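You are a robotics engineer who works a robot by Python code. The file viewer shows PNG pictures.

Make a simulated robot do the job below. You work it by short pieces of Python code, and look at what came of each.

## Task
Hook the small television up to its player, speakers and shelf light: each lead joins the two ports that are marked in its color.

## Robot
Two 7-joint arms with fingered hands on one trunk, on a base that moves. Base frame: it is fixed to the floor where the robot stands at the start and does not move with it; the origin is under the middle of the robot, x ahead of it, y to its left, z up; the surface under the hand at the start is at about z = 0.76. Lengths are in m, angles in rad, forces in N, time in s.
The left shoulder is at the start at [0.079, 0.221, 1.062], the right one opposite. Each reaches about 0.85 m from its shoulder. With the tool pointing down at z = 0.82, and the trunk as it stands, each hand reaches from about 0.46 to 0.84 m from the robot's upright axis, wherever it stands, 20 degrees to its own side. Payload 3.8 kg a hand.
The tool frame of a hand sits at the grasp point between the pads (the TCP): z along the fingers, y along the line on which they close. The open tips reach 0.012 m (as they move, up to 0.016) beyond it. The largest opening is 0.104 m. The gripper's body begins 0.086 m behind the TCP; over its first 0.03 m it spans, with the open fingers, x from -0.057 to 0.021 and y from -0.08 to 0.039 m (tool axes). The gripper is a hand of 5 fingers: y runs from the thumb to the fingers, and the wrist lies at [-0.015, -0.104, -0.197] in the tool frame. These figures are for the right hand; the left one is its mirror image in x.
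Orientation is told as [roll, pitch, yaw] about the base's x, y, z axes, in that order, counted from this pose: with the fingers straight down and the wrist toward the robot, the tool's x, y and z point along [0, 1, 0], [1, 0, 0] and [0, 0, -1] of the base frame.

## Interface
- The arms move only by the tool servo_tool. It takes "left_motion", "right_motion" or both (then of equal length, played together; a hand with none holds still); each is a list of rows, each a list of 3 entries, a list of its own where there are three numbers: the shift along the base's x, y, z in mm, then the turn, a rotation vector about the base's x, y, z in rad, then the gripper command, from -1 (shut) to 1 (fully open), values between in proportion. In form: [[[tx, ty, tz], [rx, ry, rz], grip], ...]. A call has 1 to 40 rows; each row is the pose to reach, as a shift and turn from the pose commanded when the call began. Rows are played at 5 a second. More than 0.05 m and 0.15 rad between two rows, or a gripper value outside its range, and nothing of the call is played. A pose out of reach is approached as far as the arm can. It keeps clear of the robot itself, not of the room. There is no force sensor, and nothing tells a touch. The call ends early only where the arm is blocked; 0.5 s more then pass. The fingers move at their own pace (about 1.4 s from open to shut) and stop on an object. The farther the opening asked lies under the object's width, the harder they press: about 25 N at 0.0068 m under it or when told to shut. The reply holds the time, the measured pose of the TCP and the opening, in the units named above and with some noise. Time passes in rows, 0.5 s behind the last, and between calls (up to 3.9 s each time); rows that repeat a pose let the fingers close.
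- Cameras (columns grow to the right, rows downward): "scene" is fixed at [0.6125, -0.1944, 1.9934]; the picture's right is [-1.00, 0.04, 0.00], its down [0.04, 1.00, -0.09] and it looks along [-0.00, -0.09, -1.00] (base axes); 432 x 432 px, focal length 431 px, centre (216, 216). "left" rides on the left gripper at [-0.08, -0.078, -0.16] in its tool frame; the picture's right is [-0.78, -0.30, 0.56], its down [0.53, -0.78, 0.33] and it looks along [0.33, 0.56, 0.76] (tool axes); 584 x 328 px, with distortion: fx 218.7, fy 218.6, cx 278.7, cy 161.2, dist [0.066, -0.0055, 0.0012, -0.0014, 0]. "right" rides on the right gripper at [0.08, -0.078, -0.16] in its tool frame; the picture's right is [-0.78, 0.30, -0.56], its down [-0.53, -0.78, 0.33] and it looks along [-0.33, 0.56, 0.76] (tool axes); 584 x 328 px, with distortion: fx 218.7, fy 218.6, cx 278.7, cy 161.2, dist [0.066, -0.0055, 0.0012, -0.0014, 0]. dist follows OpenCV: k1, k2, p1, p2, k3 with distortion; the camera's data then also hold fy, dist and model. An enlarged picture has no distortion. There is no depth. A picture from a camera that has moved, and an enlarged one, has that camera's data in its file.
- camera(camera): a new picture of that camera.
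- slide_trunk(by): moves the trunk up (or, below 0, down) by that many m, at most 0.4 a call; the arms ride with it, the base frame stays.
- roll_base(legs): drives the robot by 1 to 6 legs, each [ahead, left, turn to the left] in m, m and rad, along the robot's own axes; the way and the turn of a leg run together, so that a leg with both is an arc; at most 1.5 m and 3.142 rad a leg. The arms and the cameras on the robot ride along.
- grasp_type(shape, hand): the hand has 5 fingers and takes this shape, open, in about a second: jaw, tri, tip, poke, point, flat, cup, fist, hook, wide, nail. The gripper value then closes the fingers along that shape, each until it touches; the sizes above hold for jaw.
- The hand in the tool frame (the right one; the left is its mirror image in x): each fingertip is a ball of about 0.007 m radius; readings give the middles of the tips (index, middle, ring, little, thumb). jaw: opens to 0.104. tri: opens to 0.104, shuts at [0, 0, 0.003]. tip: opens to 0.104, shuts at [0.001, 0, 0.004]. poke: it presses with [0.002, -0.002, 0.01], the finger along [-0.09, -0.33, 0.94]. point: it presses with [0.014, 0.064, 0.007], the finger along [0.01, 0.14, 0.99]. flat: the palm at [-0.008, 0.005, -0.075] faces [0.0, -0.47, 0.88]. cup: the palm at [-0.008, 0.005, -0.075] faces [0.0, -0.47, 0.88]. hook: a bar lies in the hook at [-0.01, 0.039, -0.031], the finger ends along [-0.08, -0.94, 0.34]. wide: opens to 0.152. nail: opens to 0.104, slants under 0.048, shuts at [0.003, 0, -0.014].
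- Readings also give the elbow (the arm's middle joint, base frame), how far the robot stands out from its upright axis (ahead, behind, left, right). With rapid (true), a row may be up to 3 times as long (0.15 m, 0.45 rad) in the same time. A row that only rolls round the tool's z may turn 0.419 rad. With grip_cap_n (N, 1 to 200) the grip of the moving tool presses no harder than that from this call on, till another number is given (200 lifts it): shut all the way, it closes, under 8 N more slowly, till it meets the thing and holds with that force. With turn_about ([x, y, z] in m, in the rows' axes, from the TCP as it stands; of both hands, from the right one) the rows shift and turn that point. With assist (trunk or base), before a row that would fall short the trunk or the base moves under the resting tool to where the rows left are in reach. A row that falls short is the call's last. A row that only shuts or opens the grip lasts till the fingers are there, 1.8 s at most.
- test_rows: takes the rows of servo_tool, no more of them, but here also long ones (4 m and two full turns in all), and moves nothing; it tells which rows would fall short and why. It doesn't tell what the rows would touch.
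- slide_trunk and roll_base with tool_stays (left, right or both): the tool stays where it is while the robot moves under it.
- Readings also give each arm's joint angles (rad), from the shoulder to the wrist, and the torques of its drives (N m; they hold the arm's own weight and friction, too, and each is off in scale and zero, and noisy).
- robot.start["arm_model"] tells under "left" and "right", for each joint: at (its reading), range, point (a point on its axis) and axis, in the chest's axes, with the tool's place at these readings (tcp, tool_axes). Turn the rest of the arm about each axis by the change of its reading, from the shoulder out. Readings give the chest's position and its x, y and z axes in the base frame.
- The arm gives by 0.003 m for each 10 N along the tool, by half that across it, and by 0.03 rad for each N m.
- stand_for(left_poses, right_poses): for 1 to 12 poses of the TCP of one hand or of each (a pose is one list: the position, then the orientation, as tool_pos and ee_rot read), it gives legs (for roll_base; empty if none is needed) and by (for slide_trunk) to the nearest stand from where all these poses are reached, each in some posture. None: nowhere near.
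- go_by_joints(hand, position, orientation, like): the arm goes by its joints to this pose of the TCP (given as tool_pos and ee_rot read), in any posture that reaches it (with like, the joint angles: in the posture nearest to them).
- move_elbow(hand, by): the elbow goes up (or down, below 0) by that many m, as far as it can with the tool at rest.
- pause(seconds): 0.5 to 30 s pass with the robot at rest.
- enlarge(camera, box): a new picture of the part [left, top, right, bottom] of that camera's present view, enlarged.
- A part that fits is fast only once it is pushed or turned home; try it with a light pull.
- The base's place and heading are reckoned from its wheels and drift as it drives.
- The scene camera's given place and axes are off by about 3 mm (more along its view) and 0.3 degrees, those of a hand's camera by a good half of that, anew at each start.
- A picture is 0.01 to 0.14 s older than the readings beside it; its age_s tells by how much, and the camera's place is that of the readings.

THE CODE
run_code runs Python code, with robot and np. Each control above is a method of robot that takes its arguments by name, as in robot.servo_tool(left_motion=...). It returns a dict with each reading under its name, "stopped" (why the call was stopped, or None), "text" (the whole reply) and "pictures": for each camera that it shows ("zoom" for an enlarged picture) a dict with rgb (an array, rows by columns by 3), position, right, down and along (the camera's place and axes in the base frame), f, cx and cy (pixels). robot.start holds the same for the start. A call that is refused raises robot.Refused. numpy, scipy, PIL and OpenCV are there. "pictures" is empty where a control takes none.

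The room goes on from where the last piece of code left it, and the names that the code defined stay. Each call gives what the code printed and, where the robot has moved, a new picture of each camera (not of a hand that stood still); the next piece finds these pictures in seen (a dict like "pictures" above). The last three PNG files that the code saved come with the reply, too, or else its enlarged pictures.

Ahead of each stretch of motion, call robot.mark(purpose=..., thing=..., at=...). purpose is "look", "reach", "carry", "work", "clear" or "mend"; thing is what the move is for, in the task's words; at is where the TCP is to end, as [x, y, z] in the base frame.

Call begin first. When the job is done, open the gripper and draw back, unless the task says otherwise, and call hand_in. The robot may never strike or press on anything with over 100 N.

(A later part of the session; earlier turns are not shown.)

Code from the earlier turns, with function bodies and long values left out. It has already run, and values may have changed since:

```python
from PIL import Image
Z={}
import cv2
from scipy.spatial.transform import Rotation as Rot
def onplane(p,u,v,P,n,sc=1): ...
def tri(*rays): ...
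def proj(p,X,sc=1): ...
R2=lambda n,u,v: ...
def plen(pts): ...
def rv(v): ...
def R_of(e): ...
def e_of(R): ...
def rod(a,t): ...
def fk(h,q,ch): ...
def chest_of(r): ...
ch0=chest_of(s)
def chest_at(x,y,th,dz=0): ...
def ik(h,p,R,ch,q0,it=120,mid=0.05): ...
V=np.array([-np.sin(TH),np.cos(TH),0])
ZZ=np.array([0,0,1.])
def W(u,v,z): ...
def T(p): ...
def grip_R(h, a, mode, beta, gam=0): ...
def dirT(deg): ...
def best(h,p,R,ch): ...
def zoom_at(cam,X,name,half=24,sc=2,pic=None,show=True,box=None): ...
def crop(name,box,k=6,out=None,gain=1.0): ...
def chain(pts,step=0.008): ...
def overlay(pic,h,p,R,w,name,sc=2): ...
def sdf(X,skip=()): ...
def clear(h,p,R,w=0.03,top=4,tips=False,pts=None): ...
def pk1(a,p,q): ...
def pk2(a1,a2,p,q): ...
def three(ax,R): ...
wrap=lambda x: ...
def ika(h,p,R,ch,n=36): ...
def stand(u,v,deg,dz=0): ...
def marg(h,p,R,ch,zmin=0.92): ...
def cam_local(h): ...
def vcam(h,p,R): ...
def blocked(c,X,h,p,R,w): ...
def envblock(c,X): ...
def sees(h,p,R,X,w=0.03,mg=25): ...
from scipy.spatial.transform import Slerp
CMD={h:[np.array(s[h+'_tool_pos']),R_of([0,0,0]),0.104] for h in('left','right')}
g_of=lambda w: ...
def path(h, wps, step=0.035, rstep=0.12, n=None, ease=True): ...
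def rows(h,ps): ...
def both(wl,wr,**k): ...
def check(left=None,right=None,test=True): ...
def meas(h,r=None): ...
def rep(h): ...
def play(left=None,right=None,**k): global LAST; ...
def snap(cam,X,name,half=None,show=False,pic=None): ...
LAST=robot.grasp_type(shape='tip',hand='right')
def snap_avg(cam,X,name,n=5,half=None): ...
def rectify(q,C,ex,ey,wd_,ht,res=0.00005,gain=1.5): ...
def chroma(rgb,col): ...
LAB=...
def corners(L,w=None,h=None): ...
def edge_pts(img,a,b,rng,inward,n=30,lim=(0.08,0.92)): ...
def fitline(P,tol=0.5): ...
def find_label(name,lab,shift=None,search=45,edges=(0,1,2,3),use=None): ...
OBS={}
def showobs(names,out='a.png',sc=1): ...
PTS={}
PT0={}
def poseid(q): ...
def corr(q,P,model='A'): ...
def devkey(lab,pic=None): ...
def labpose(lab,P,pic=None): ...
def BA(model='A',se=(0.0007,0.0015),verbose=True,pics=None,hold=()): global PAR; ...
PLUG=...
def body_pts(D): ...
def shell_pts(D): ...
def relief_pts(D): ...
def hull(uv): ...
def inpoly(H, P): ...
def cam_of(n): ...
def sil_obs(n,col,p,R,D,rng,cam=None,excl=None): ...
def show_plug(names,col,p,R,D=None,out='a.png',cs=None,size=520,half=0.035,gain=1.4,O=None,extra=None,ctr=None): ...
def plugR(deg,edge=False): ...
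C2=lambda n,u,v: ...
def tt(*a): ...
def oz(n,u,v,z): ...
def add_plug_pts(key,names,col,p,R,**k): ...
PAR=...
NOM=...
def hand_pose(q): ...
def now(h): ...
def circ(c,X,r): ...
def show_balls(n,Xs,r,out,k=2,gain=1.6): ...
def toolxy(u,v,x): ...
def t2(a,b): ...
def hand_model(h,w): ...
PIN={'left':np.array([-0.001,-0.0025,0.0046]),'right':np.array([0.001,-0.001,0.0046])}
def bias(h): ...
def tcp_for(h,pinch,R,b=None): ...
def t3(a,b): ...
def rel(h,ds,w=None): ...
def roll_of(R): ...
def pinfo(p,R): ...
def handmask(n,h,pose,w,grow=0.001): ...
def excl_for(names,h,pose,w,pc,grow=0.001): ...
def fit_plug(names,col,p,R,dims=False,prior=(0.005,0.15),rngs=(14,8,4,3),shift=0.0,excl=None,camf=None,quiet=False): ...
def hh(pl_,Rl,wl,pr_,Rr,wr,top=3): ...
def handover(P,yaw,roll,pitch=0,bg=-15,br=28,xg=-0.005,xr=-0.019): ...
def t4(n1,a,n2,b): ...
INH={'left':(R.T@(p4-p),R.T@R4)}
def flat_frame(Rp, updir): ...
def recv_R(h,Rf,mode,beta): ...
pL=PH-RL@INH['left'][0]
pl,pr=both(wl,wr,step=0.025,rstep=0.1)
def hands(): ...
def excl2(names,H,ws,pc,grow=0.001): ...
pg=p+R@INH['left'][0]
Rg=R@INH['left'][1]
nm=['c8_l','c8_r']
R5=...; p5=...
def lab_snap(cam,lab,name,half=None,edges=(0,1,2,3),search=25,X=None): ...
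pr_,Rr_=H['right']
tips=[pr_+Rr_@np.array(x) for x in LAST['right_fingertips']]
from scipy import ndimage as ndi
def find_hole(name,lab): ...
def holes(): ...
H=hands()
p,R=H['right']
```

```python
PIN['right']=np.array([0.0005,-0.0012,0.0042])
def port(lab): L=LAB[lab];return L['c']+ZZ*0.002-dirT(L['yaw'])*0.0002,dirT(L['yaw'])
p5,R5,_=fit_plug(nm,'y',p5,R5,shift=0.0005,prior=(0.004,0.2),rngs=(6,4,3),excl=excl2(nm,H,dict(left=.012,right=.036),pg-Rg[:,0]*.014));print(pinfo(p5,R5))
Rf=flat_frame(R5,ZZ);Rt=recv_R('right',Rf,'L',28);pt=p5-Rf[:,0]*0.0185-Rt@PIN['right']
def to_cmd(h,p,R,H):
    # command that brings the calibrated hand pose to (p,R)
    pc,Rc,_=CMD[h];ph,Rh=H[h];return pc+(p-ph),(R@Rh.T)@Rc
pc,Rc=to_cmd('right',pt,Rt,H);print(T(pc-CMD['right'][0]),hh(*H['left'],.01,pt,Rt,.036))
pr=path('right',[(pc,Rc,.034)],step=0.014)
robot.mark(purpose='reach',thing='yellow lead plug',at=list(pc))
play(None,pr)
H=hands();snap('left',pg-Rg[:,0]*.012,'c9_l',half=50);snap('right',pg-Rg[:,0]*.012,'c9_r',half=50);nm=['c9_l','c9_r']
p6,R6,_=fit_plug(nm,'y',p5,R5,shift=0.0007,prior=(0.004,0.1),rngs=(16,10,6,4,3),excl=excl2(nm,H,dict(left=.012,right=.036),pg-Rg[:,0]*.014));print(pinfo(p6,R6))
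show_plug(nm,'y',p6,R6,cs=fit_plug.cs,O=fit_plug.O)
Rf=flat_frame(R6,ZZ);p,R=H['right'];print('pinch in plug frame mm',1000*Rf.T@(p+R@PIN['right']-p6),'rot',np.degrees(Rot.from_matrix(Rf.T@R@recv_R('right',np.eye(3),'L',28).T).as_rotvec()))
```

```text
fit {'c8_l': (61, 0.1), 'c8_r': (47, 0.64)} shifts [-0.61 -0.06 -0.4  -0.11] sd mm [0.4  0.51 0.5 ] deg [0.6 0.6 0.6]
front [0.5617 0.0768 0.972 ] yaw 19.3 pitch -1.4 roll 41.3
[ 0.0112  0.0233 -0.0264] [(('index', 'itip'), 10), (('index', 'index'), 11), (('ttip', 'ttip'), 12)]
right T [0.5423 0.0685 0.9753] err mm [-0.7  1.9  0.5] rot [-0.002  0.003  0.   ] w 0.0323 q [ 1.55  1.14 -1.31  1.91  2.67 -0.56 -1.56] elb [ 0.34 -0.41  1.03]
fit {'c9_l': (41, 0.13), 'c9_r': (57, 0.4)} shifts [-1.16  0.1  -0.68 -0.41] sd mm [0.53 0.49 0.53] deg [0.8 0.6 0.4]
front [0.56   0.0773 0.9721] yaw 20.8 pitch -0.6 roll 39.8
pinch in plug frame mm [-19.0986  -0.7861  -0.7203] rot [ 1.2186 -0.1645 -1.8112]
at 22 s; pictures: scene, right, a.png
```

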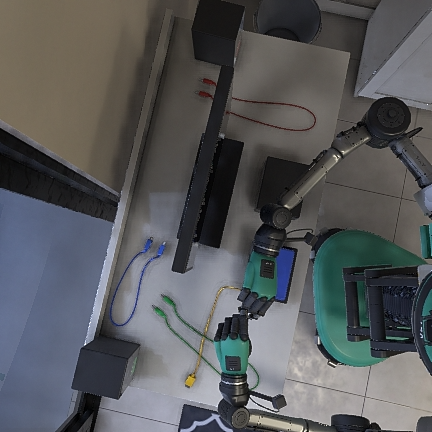

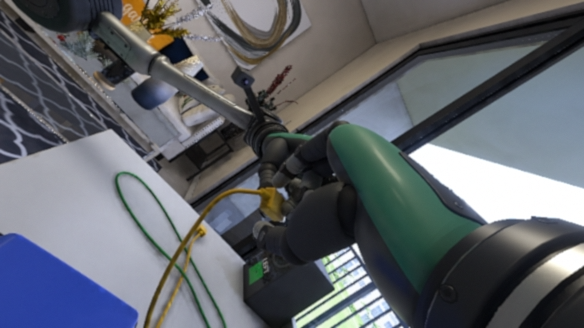

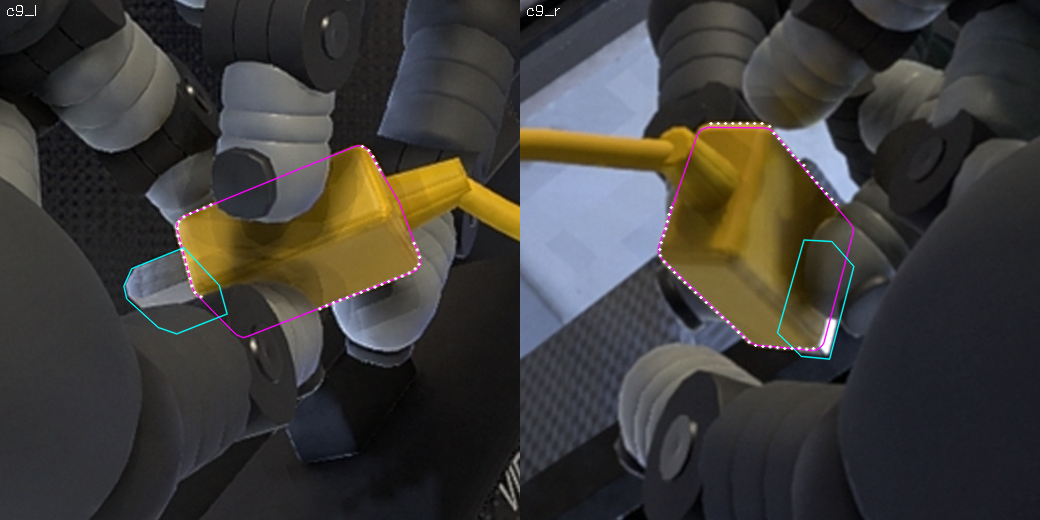

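```python
play(None,rel('right',[[0,0,0]],w=0.0))
zl=CMD['left'][1][:,2]
robot.mark(purpose='clear',thing='yellow lead plug',at=list(CMD['left'][0]-zl*0.04))
play(rel('left',[[0,0,0],-zl*8,-zl*24,-zl*40],w=0.026))
H=hands();print(LAST['right_width'],LAST['right_fingertips'])
snap('left',p6-R6[:,0]*.012,'c10_l',half=40);snap('right',p6-R6[:,0]*.012,'c10_r',half=45);snap('scene',p6-R6[:,0]*.012,'c10_s');nm=['c10_l','c10_r','c10_s']
p7,R7,_=fit_plug(nm,'y',p6,R6,shift=0.0007,prior=(0.004,0.15),rngs=(16,10,6,4,3),excl=excl2(nm,H,dict(left=.028,right=.018),pg-Rg[:,0]*.014));print(pinfo(p7,R7))
show_plug(nm,'y',p7,R7,cs=fit_plug.cs,O=fit_plug.O,size=500)
Rf=flat_frame(R7,ZZ);p,R=H['right'];print('pinch in plug frame mm',1000*Rf.T@(p+R@PIN['right']-p7),'rot',np.degrees(Rot.from_matrix(Rf.T@R@recv_R('right',np.eye(3),'L',28).T).as_rotvec()))
```

```text
right T [0.5426 0.0689 0.9754] err mm [-0.4  2.3  0.6] rot [-0.004  0.003  0.001] w 0.0115 q [ 1.55  1.14 -1.31  1.91  2.67 -0.56 -1.56] elb [ 0.34 -0.41  1.03]
left T [0.5552 0.1145 0.994 ] err mm [ 0.7  1.1 -0.6] rot [-0.001 -0.     0.001] w 0.0252 q [ 1.08  0.25 -0.39  1.33  1.99 -1.3  -0.89] elb [0.23 0.35 0.89]
0.0115 [[0.0001, 0.0144, 0.0039], [-0.008, -0.0028, -0.0581], [-0.0247, -0.0053, -0.065], [-0.0371, -0.0045, -0.07], [-0.0002, -0.0143, 0.0024]]
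fit {'c10_l': (59, 0.17), 'c10_r': (31, 0.21), 'c10_s': (18, 0.1)} shifts [-0.65 -0.41 -0.88 -0.28  0.1  -0.7 ] sd mm [0.43 0.48 0.49] deg [0.5 0.4 0.5]
front [0.5612 0.0779 0.9714] yaw 21.1 pitch -0.8 roll 39.7
pinch in plug frame mm [-19.9202  -0.7484  -0.1175] rot [ 1.2831 -0.5636 -1.9833]
at 26 s; pictures: scene, right, left, a.png
```

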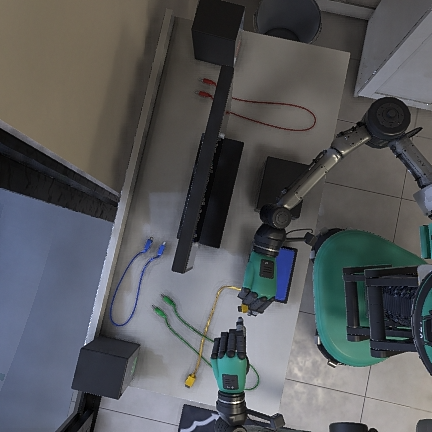

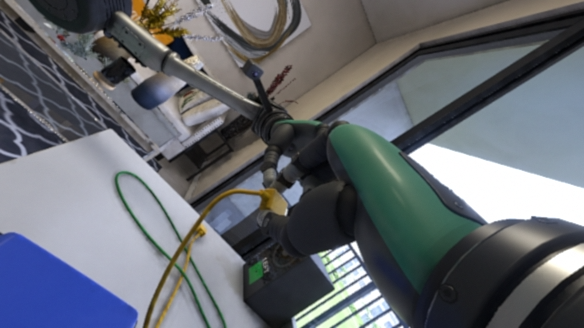

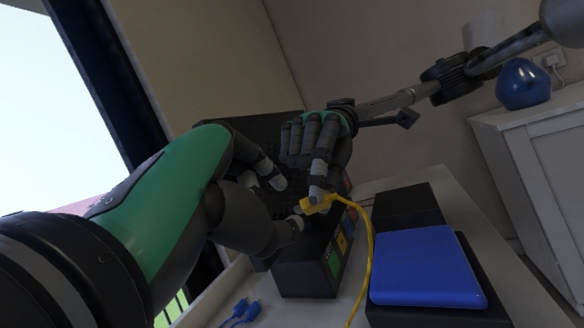

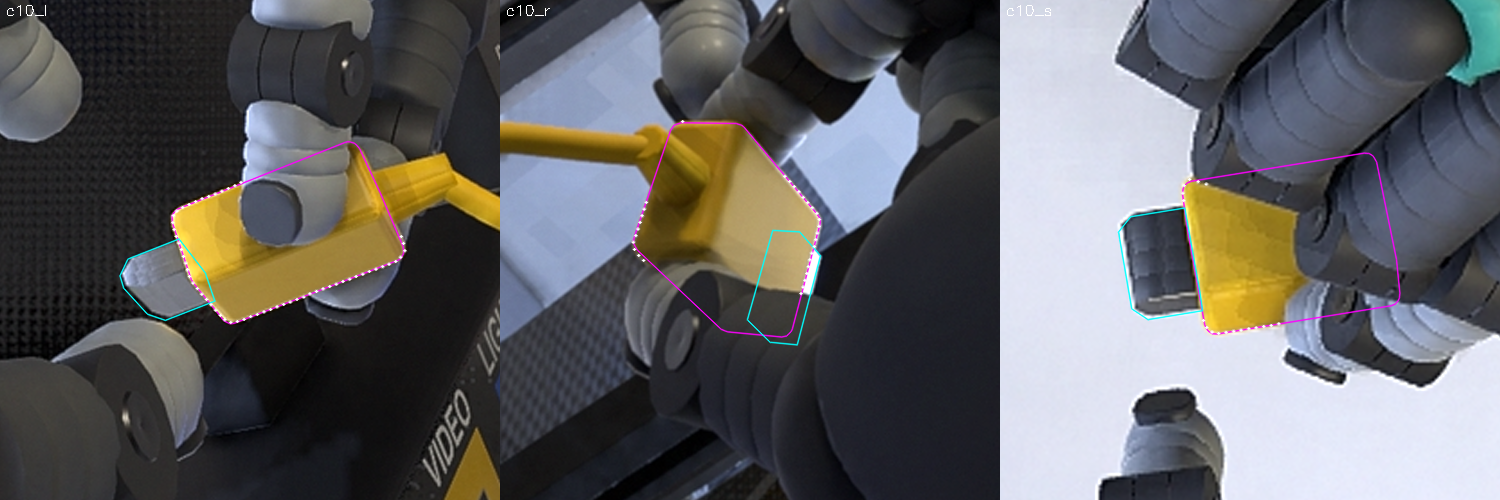

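```python
E=excl2(nm,H,dict(left=.028,right=.016),pg-Rg[:,0]*.014,grow=0)
p7,R7,D=fit_plug(nm,'y',p7,R7,dims=True,shift=0.001,prior=(0.004,0.15),rngs=(6,4,3),excl=E);print(pinfo(p7,R7),D)
c=p7-R7[:,0]*.014;PT0['yA_h']=c
for n in nm:PTS[(n,'yA_h')]=proj(fit_plug.cs[n],c)[0]
BA(se=(0.0004,0.0008),verbose=1)
PLUG['y'].update(sl=0.0093)
H=hands();p,R=H['right']
p7,R7,D=fit_plug(nm,'y',p7,R7,dims=True,shift=0.0005,prior=(0.004,0.15),rngs=(6,4,3),excl=E);print(pinfo(p7,R7),D)
Rf=flat_frame(R7,ZZ);INH['right']=(R.T@(p7-p),R.T@Rf)
def hand_for(h,pp,Rp): R=Rp@INH[h][1].T;return pp-R@INH[h][0],R
P,a=port('tvy');Rp=plugR(LAB['tvy']['yaw'])
for gap in(0.017,0.0):
    ph,Rh=hand_for('right',P-a*gap,Rp);print(gap,clear('right',ph,Rh,0.019,top=5),marg('right',ph,Rh,ch0))
ph,Rh=hand_for('right',P-a*0.018,Rp)
sl=Slerp([0,1],Rot.from_matrix([R,Rh]))
wps=[(W(.585,-.06,.945),sl(.65).as_matrix()),(ph+ZZ*0.085+V*0.01,Rh),(ph+ZZ*0.035,Rh)]
pr=path('right',[(*to_cmd('right',x,y,H),0) for x,y in wps],step=0.025,rstep=0.1);check(None,pr)
```

```text
fit {'c10_l': (63, 0.15), 'c10_r': (31, 0.09), 'c10_s': (16, 0.09)} shifts [-0.62 -0.43 -0.88 -0.18  0.19 -0.77] sd mm [0.59 0.57 0.68] deg [1.1 0.4 0.5]
front [0.5613 0.0778 0.9714] yaw 20.8 pitch -0.8 roll 39.6 {'L': np.float64(0.027767406937316073), 'w': np.float64(0.019672942864797233), 't': np.float64(0.011421780373467003), 'sl': 0.0097, 'sw': 0.014, 'st': 0.0045, 'round': False}
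model A cost 25.2 n 240
('g',) [-12.3    0.22   2.33   0.11] +- [1.1 0.1 0.1 0.1]
('m', 'left') [-0.44  1.   -2.17  1.16 -0.04  1.08] +- [0.7 0.6 0.4 1.  1.  1. ]
('m', 'scene') [-2.34  1.33 -0.44  1.59 -2.67  0.45] +- [2.2 2.2 1.4 1.6 1.8 1.6]
('m', 'right') [-0.13  0.7   2.64  0.62  0.26 -1.14] +- [0.7 0.6 0.6 1.2 0.9 0.9]
spkL [0.8015 0.3045 0.7971] -0.52
tvg [ 0.6399 -0.0959  0.7965] -1.47
tvy [ 0.6381 -0.166   0.7965] -1.47
tvb [ 0.6363 -0.2361  0.7965] -1.47
tvr [ 0.6345 -0.3062  0.7965] -1.47
pl [ 0.4452 -0.2502  0.7964] -0.71
li [ 0.4341 -0.0192  0.7967] -0.57
spkR [ 0.7078 -0.6308  0.7962] -3.51
{}
fit {'c10_l': (63, 0.17), 'c10_r': (32, 0.12), 'c10_s': (17, 0.11)} shifts [-0.02 -0.07 -0.12  0.05  0.09 -0.22] sd mm [0.32 0.36 0.36] deg [1.  0.4 0.5]
front [0.5613 0.0777 0.9715] yaw 21.0 pitch -0.7 roll 40.0 {'L': np.float64(0.027801937006154024), 'w': np.float64(0.019646781665988412), 't': np.float64(0.01132487953084427), 'sl': 0.0093, 'sw': 0.014, 'st': 0.0045, 'round': False}
0.017 [(1, 'player', 'thumb'), (20, 'tvbase', 'ring'), (34, 'light', 'index'), (39, 'lens', 'index'), (41, 'table', 'index')] 0.5589753404242166
0.0 [(5, 'tvbase', 'itip'), (12, 'player', 'thumb'), (41, 'table', 'index'), (42, 'light', 'index'), (46, 'lens', 'index')] 0.6288091560616595
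right 15 rows; min clear ((22, 'player', 'thumb'), 14)
every row is in reach
right fingertips at the last pose, as now bent (base frame): [[0.546, -0.297, 0.835], [0.519, -0.307, 0.893], [0.529, -0.313, 0.907], [0.537, -0.316, 0.917], [0.536, -0.323, 0.836]]
at 26 s; pictures: scene
```

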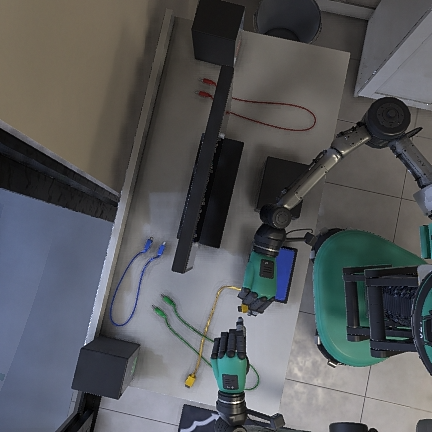

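```python
PLUG['y'].update(L=0.0278,w=0.0196,t=0.0114)
robot.mark(purpose='carry',thing='yellow lead plug to the television',at=list(hand_for('right',P,Rp)[0]))
play(None,pr)
def plug_now(h,H): return H[h][0]+H[h][1]@INH[h][0],H[h][1]@INH[h][1]
H=hands();pg,Rg=plug_now('right',H);print(pinfo(pg,Rg))
snap('left',pg-ZZ*0.0,'c11_lw',half=45,show=True)
snap('left',pg-ZZ*0.015,'c11_l');snap('right',pg-Rg[:,0]*.012,'c11_r',half=45,show=True);snap('scene',pg,'c11_s',show=True)
```

```text
right T [ 0.6    -0.1651  0.837 ] err mm [ 0.5  0.8 -0.1] rot [-0.001  0.    -0.   ] w 0.0115 q [ 1.57  1.5  -1.45  1.98  1.76 -0.68 -1.09] elb [ 0.25 -0.46  1.05]
front [ 0.6201 -0.1661  0.8334] yaw -1.3 pitch 0.1 roll 0.0
at 30 s; pictures: scene, right, c11_lw.png, c11_r.png, c11_s.png
```

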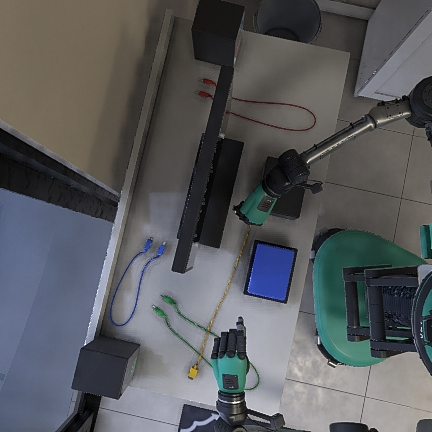

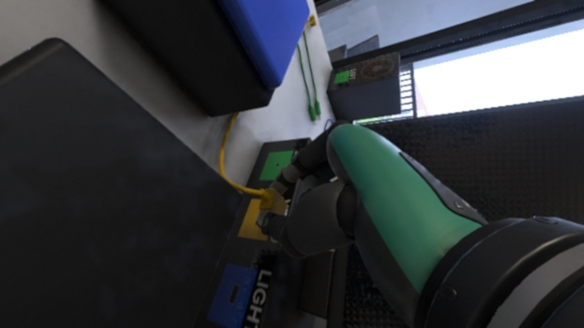

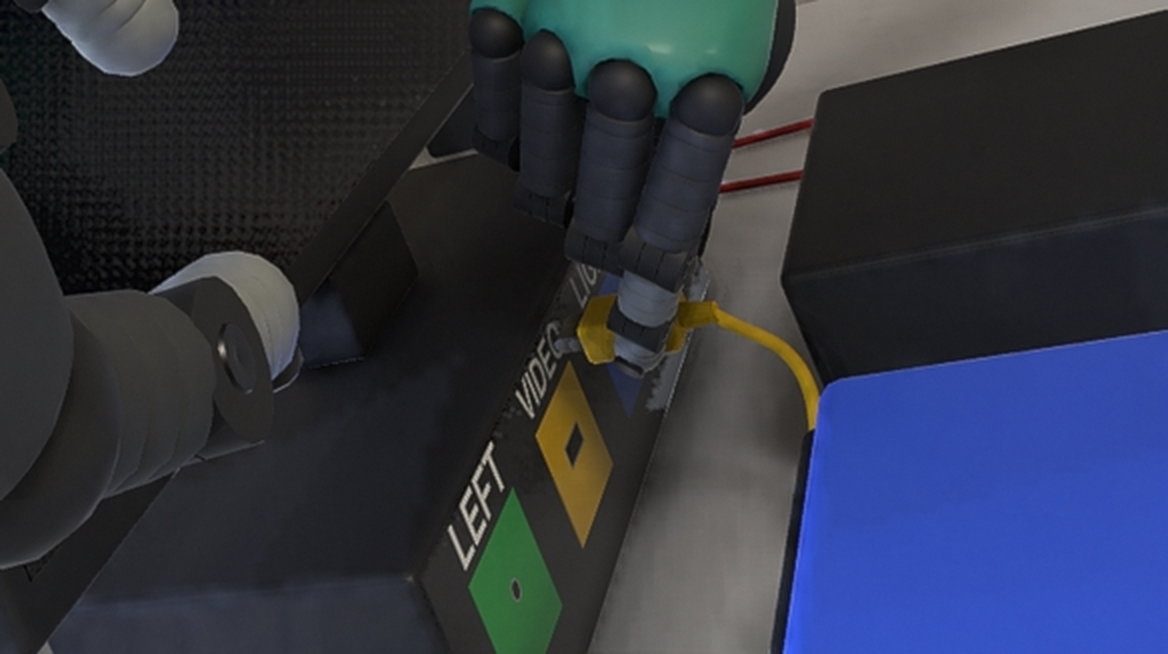

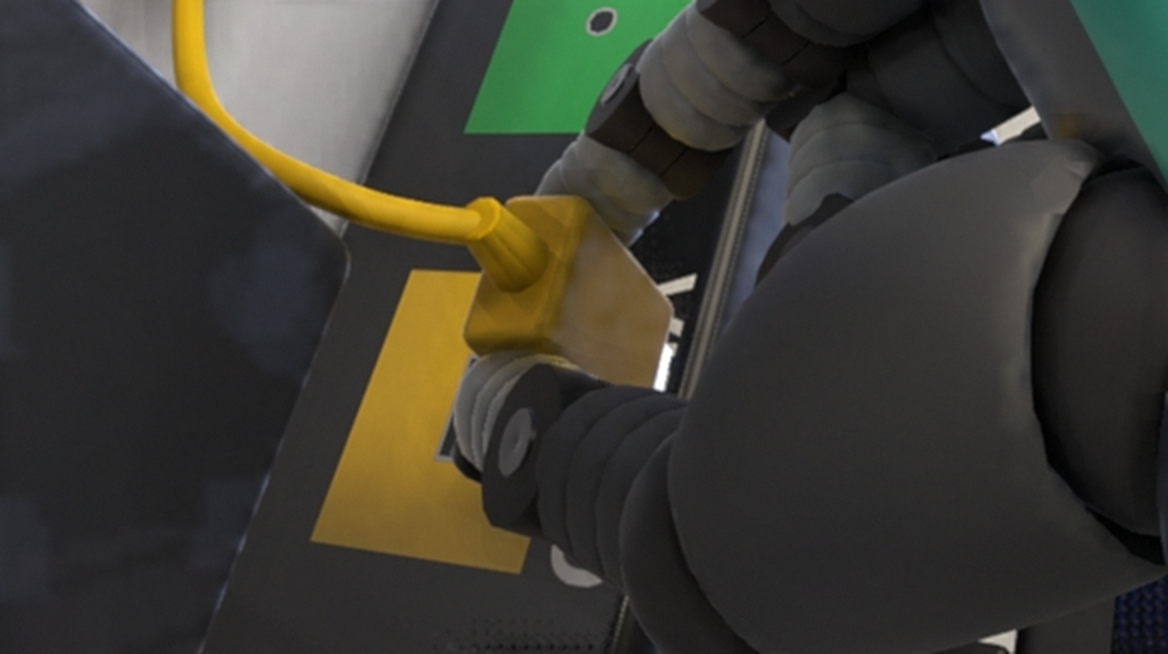

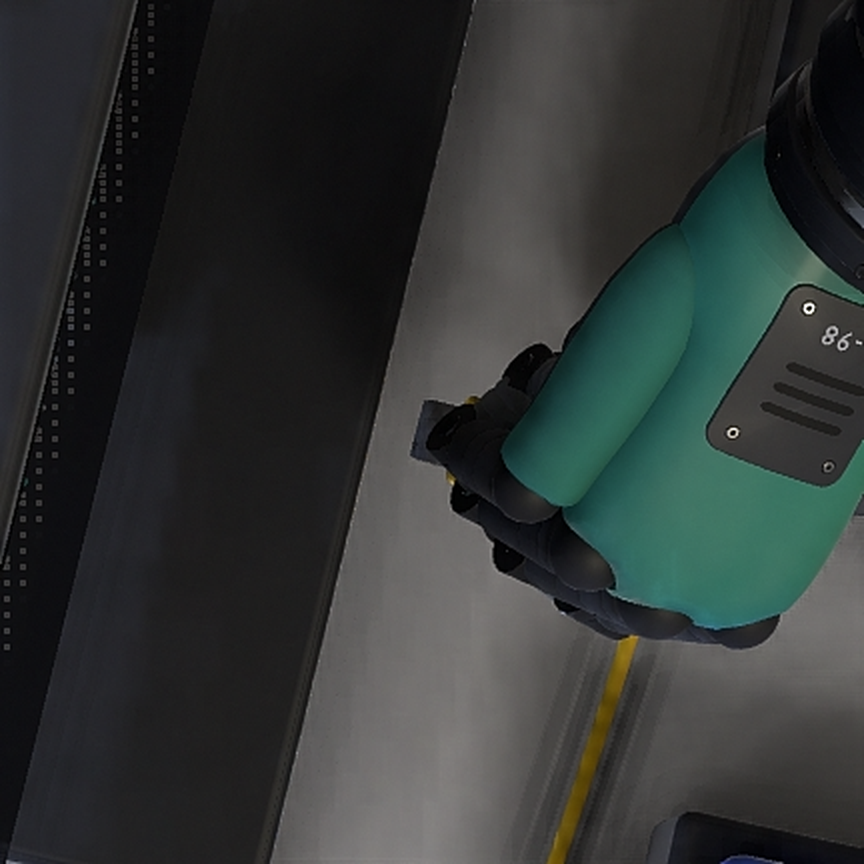

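```python
def fl(name,lab,edges=(0,1,2,3),search=12): return find_label(name,lab,edges=edges,search=search,use=cam_of(name))
def fl0(name,lab,edges=(0,1,2,3),H=None,ws=None,plug=None):
    # no global search; drops edge points that lie behind a hand or the plug
    find_label(name,lab,shift=np.zeros(2),edges=edges,use=cam_of(name));o=OBS[(name,lab)]
    if H:
        E=excl2([name],H,ws,LAB[lab]['c'],0.002)[name];c=cam_of(name)
        Hp=hull(proj(c,np.r_[body_pts(PLUG[plug[0]]),shell_pts(PLUG[plug[0]]),relief_pts(PLUG[plug[0]])]@plug[2].T+plug[1])) if plug else None
        for e in list(o):
            Pp=np.array([x for x in o[e] if not E(x) and (Hp is None or inpoly(Hp,x[None])[0]>3)])
            if len(Pp)>=6:o[e]=Pp
            else:del o[e]
    return {e:len(x) for e,x in o.items()}
ws=dict(left=.028,right=.016)
print(fl0('c11_l','tvy'),fl0('c11_l','tvg',H=H,ws=ws),fl0('c11_r','tvy',edges=(1,2,3),H=H,ws=ws,plug=('y',pg,Rg)))
snap('right',LAB['tvb']['c'],'c11_r_b',half=45);print(fl0('c11_r_b','tvb',H=H,ws=ws))
snap('right',LAB['tvg']['c'],'c11_r_g',half=30);print(fl0('c11_r_g','tvg',H=H,ws=ws))
showobs(['c11_l','c11_r','c11_r_b','c11_r_g'],'b.png')
BA(se=(0.0004,0.0008),verbose=1);H=hands();pg,Rg=plug_now('right',H)
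nm=['c11_l','c11_r']
p8,R8,_=fit_plug(nm,'y',pg,Rg,shift=0.0004,prior=(0.002,0.05),rngs=(8,5,3),excl=excl2(nm,H,ws,pg-Rg[:,0]*.014,0));print(pinfo(p8,R8),'|',pinfo(pg,Rg))
show_plug(nm+['c11_s'],'y',p8,R8,cs=fit_plug.cs,size=500,half=0.03,gain=1.8)
```

```text
{0: 30, 1: 30, 2: 30, 3: 30} {0: 27, 1: 23} {1: 28, 2: 30}
{0: 30, 1: 18, 2: 30, 3: 30}
{1: 18, 2: 30, 3: 30}
model A cost 28.8 n 270
('g',) [-12.25   0.2    2.36   0.09] +- [1.1 0.1 0.1 0.1]
('m', 'left') [-0.46  0.9  -2.13  1.29  0.21  0.96] +- [0.6 0.6 0.4 1.  1.  0.9]
('m', 'scene') [-1.09  0.94 -0.43  1.34 -3.61  0.87] +- [2.  2.1 1.3 1.6 1.7 1.6]
('m', 'right') [-0.29  0.37  2.71  0.05  0.61 -1.09] +- [0.6 0.5 0.5 1.1 0.8 0.8]
spkL [0.8016 0.3044 0.7972] -0.52
tvg [ 0.64   -0.0959  0.7967] -1.47
tvy [ 0.6382 -0.1659  0.7967] -1.47
tvb [ 0.6364 -0.236   0.7967] -1.47
tvr [ 0.6346 -0.3061  0.7967] -1.47
pl [ 0.4452 -0.25    0.7966] -0.72
li [ 0.4343 -0.0189  0.7966] -0.57
spkR [ 0.7081 -0.6315  0.7963] -3.53
{}
fit {'c11_l': (43, 0.27), 'c11_r': (26, 0.52)} shifts [ 0.08 -0.12 -0.07  0.05] sd mm [0.38 0.41 0.34] deg [0.7 0.5 0.6]
front [ 0.6195 -0.1661  0.8328] yaw -4.3 pitch -1.0 roll -3.6 | front [ 0.62   -0.1659  0.833 ] yaw -1.3 pitch 0.1 roll 0.0
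at 30 s; pictures: b.png, a.png
```

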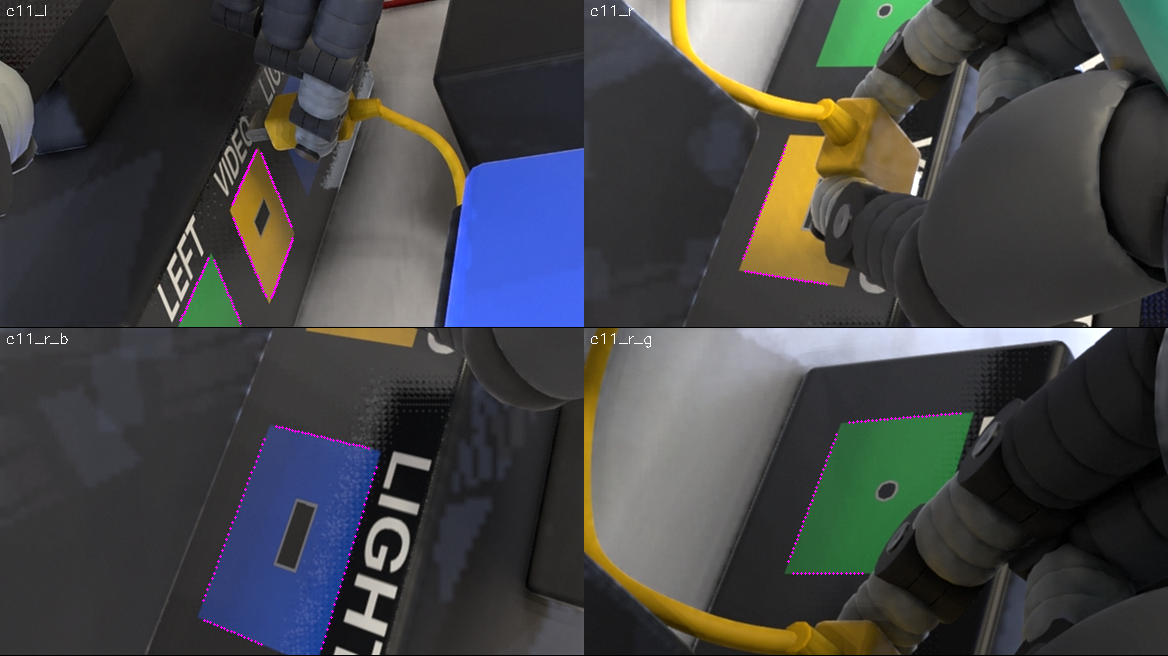

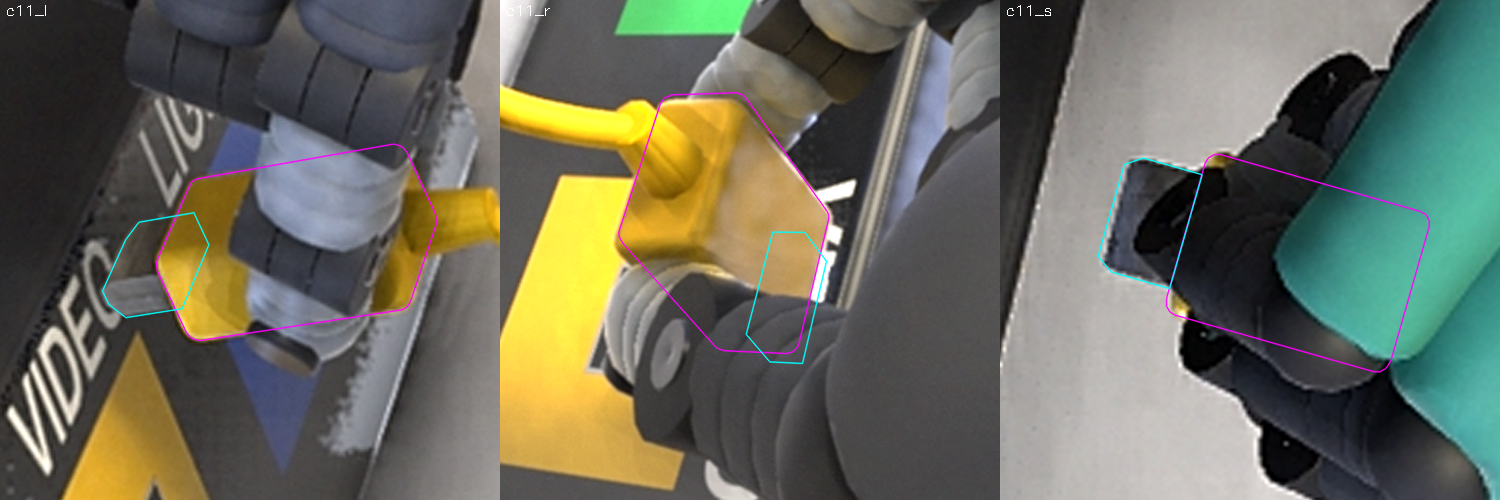

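```python
def own_view(n,h,size=560,half=0.022,gain=1.6):
    # resample a picture of the hand's own camera to a fixed window about the held plug
    q=Z[n];c=NOM[h][1].T@(PIN[h]+[0,0,0]-NOM[h][0]);x0,y0=c[0]/c[2],c[1]/c[2];k=half/c[2]
    xs=np.linspace(-k,k,size);mx=((x0+xs)*q['f']+q['cx']-.5)[None].repeat(size,0);my=((y0+xs)*q['f']+q['cy']-.5)[:,None].repeat(size,1)
    return np.clip(cv2.remap(q['rgb'].astype(np.float32),mx.astype(np.float32),my.astype(np.float32),cv2.INTER_CUBIC)*gain,0,255).astype(np.uint8)
def own_cmp(n1,n2,h,out='b.png'):
    a,b=own_view(n1,h),own_view(n2,h);ea=cv2.Canny(cv2.GaussianBlur(a,(0,0),2),12,30);c=b.copy();c[ea>0]=(255,0,255)
    Image.fromarray(np.concatenate([a,b,c],1)).save(out)
own_cmp('c10_r','c11_r','right')
show_plug(nm+['c11_s'],'y',pg,Rg,size=500,half=0.03,gain=1.8)
```

```text
at 30 s; pictures: b.png, a.png
```

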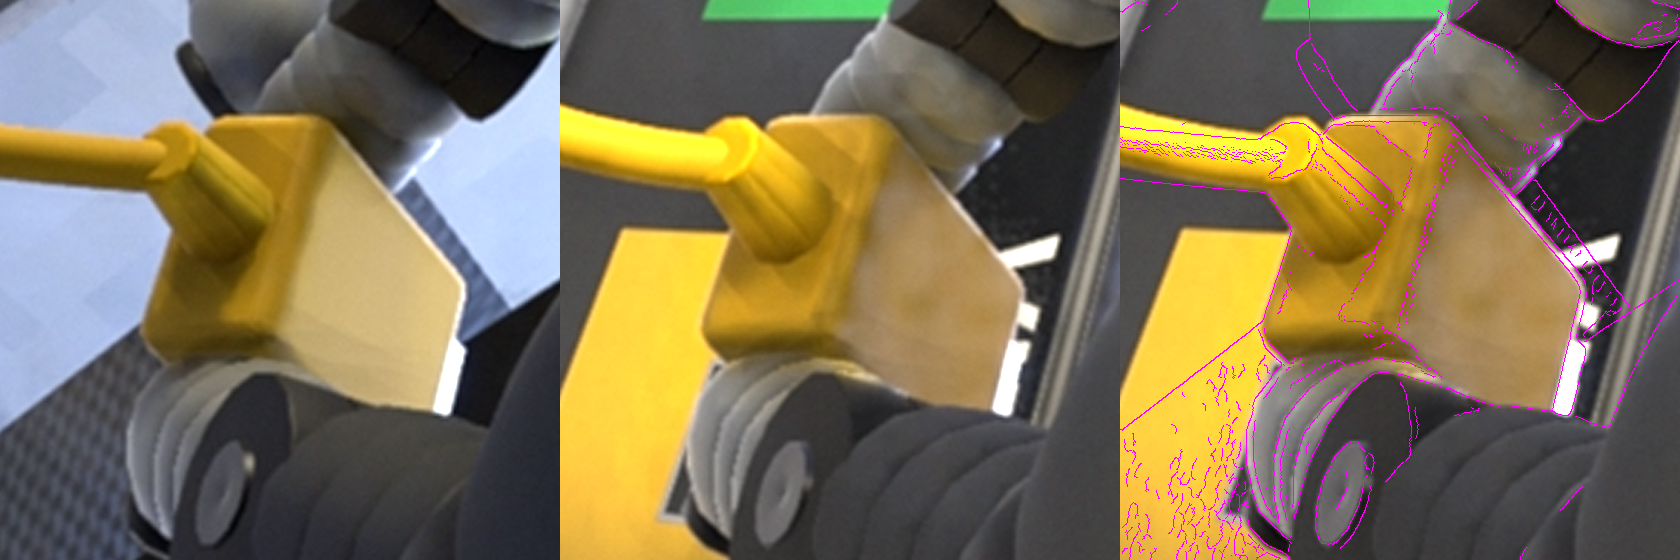

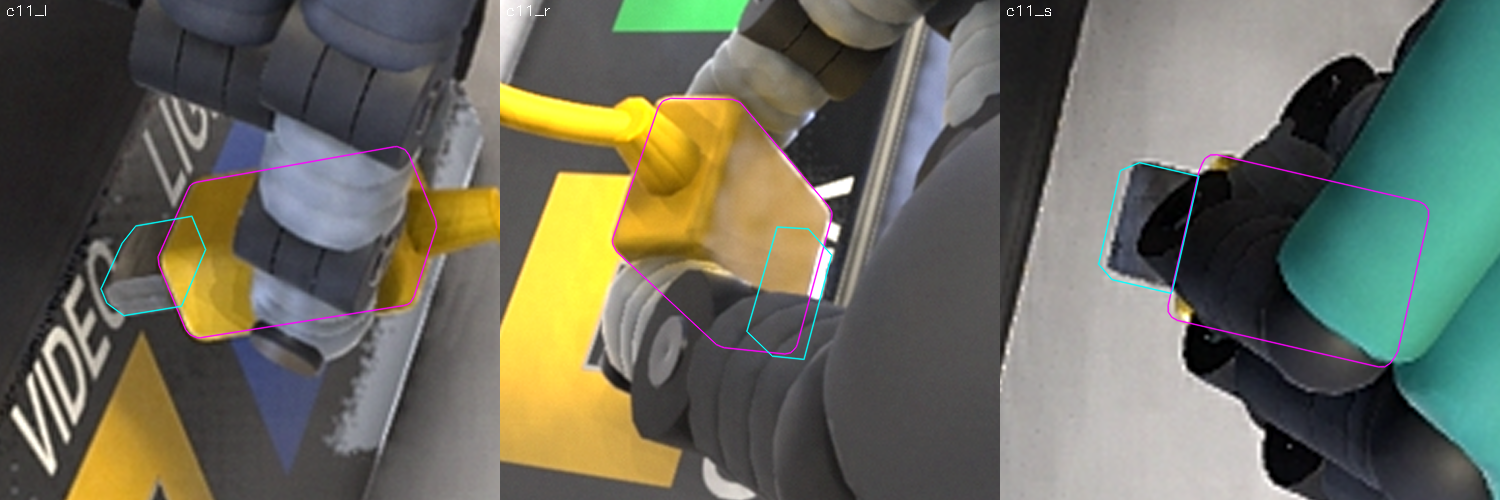

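```python
def status(h,lab,H=None):
    H=H or hands();pg,Rg=plug_now(h,H);P,a=port(lab);Rp=plugR(LAB[lab]['yaw']);col=LAB[lab]['col'];tip=pg+Rg[:,0]*PLUG[col]['sl']
    print('tip-port mm',np.round(1000*Rp.T@(tip-P),2),'front',np.round(1000*Rp.T@(pg-P),2),'rot deg',np.round(np.degrees(Rot.from_matrix(Rp.T@Rg).as_rotvec()),1));return H,pg,Rg
def slot_outline(lab):
    P,a=port(lab);l=np.cross(ZZ,a);col=LAB[lab]['col']
    if col in 'gr':t=np.linspace(0,2*np.pi,30)[:,None];return P+0.0021*(np.cos(t)*l+np.sin(t)*ZZ)
    w={'y':0.0152,'b':0.013}[col];return np.array([P+l*w/2*i+ZZ*0.0028*j for i,j in[(1,1),(-1,1),(-1,-1),(1,-1)]])
P,a=port('tvy');Rp=plugR(LAB['tvy']['yaw'])
pc,Rc=to_cmd('right',*hand_for('right',P-a*0.0128,Rp),H)
pr=path('right',[(pc,Rc,0)],step=0.009);play(None,pr)
H,pg,Rg=status('right','tvy')
def look(h,lab,tag,obs,H,pg,Rg,half=0.022,scene=True,out='a.png'):
    P,a=port(lab);nm=[]
    if obs: snap(obs,P-a*0.01,tag+'_o');nm.append(tag+'_o')
    snap(h,pg-Rg[:,0]*.006,tag+'_h',half=45);nm.append(tag+'_h')
    if scene: snap('scene',P,tag+'_s');nm.append(tag+'_s')
    show_plug(nm,LAB[lab]['col'],pg,Rg,size=540,half=half,gain=1.8,ctr=P-a*0.01,extra=[(slot_outline(lab),(0,255,0),True)],out=out);return nm
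look('right','tvy','c12','left',H,pg,Rg)
snap('left',pg+ZZ*0.02,'c12_lw',half=36,show=True)
```

```text
right T [ 0.6054 -0.1656  0.8031] err mm [ 0.8 -0.2  0.2] rot [-0.002 -0.002  0.003] w 0.0115 q [ 1.5   1.47 -1.48  1.93  1.76 -0.6  -1.13] elb [ 0.26 -0.46  1.05]
tip-port mm [-2.72 -1.1   2.32] front [-12.02  -1.12   2.29] rot deg [ 0.  -0.1  0.2]
at 32 s; pictures: scene, right, a.png, c12_lw.png
```

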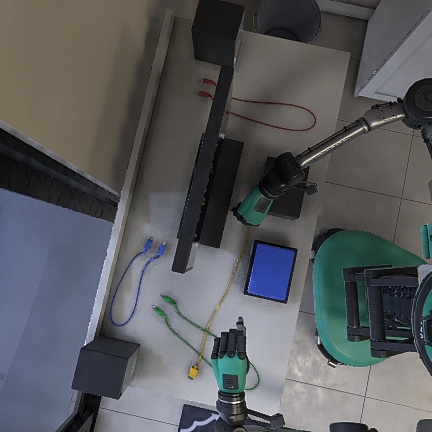

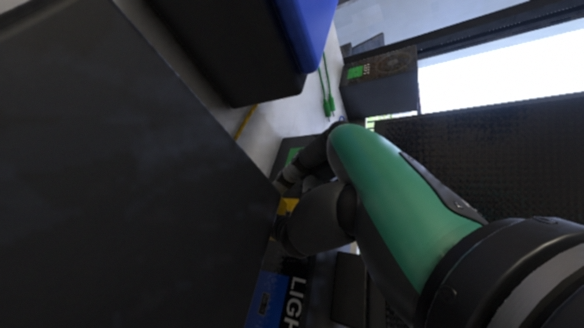

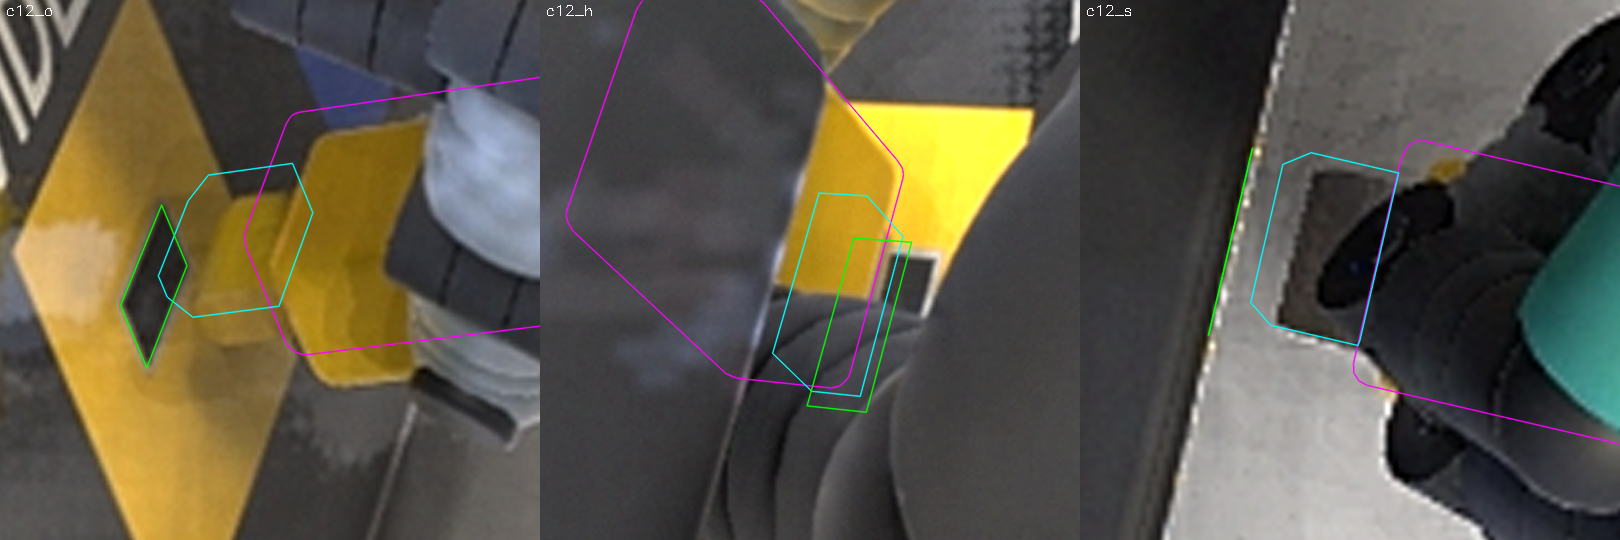

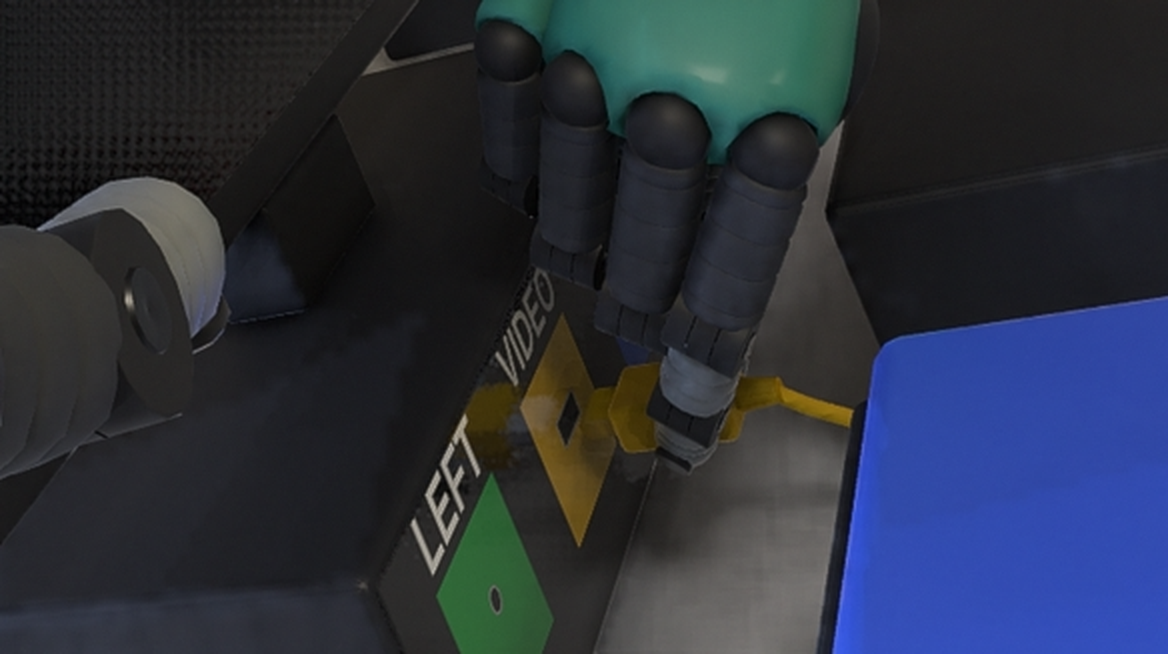

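```python
print({k[1]:np.round(v*1000,2) for k,v in PAR.items() if k[0]=='e' and k[1]==poseid(Z['c11_r'])})
print(now('right')['position'],Z['c12_h']['position'],seen['right']['position'],seen['right']['age_s'])
for n in('c8_r','c9_r','c10_r','c11_r','c12_h'):
    q=Z[n];p,R=q['tools']['right'];M=np.array([q['right'],q['down'],q['along']]).T;Rh=M@NOM['right'][1].T;ph=q['position']-Rh@NOM['right'][0]
    print(n,np.round(1000*T(ph-p),2),np.round(1000*Rot.from_matrix(Rh@R.T).as_rotvec(),1),q['last']['right_joint torques'])
snap('right',LAB['tvb']['c'],'c12_r_b',half=45);print(fl('c12_r_b','tvb',edges=(0,1,3),search=30))
snap('right',LAB['tvg']['c'],'c12_r_g',half=30);print(fl('c12_r_g','tvg',edges=(2,3),search=30))
snap('right',LAB['spkL']['c'],'c12_r_s');print(fl('c12_r_s','spkL',search=20))
showobs(['c12_r_b','c12_r_g','c12_r_s'],'b.png')
```

```text
{('right', (np.float64(0.375), np.float64(-0.34), np.float64(0.938)), 0): array([-0.1 ,  0.17, -0.36,  0.38,  0.01, -0.32])}
[ 0.3805 -0.3423  0.9059] [ 0.3805 -0.3423  0.9059] [ 0.3805 -0.3423  0.9059] 0.044
c8_r [ 0.29  0.48 -0.79] [ 1.7 -0.3  0.2] [10.59, 0.6, 8.25, 0.03, 0.82, 0.52, 0.03]
c9_r [-0.91 -0.18 -0.24] [ 0.9 -1.2  0.2] [12.4, 0.88, 7.94, 0.34, 0.61, 0.48, 0.1]
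c10_r [-0.83 -0.23 -0.14] [-0.  -2.7 -1.6] [12.19, 0.99, 8.23, 0.55, 0.7, 0.5, 0.09]
c11_r [-1.01  0.1   0.42] [ 0.  -1.6  2.9] [9.31, 1.62, 8.12, 0.44, 0.24, 0.81, 0.12]
c12_h [-0.64 -0.01  1.95] [ 0.3 -1.8  2.1] [8.93, 2.97, 7.89, 0.81, 0.28, 0.97, 0.06]
{0: 9}
{2: 20, 3: 16}
{0: 30, 1: 30, 2: 30, 3: 30}
at 32 s; pictures: b.png
```

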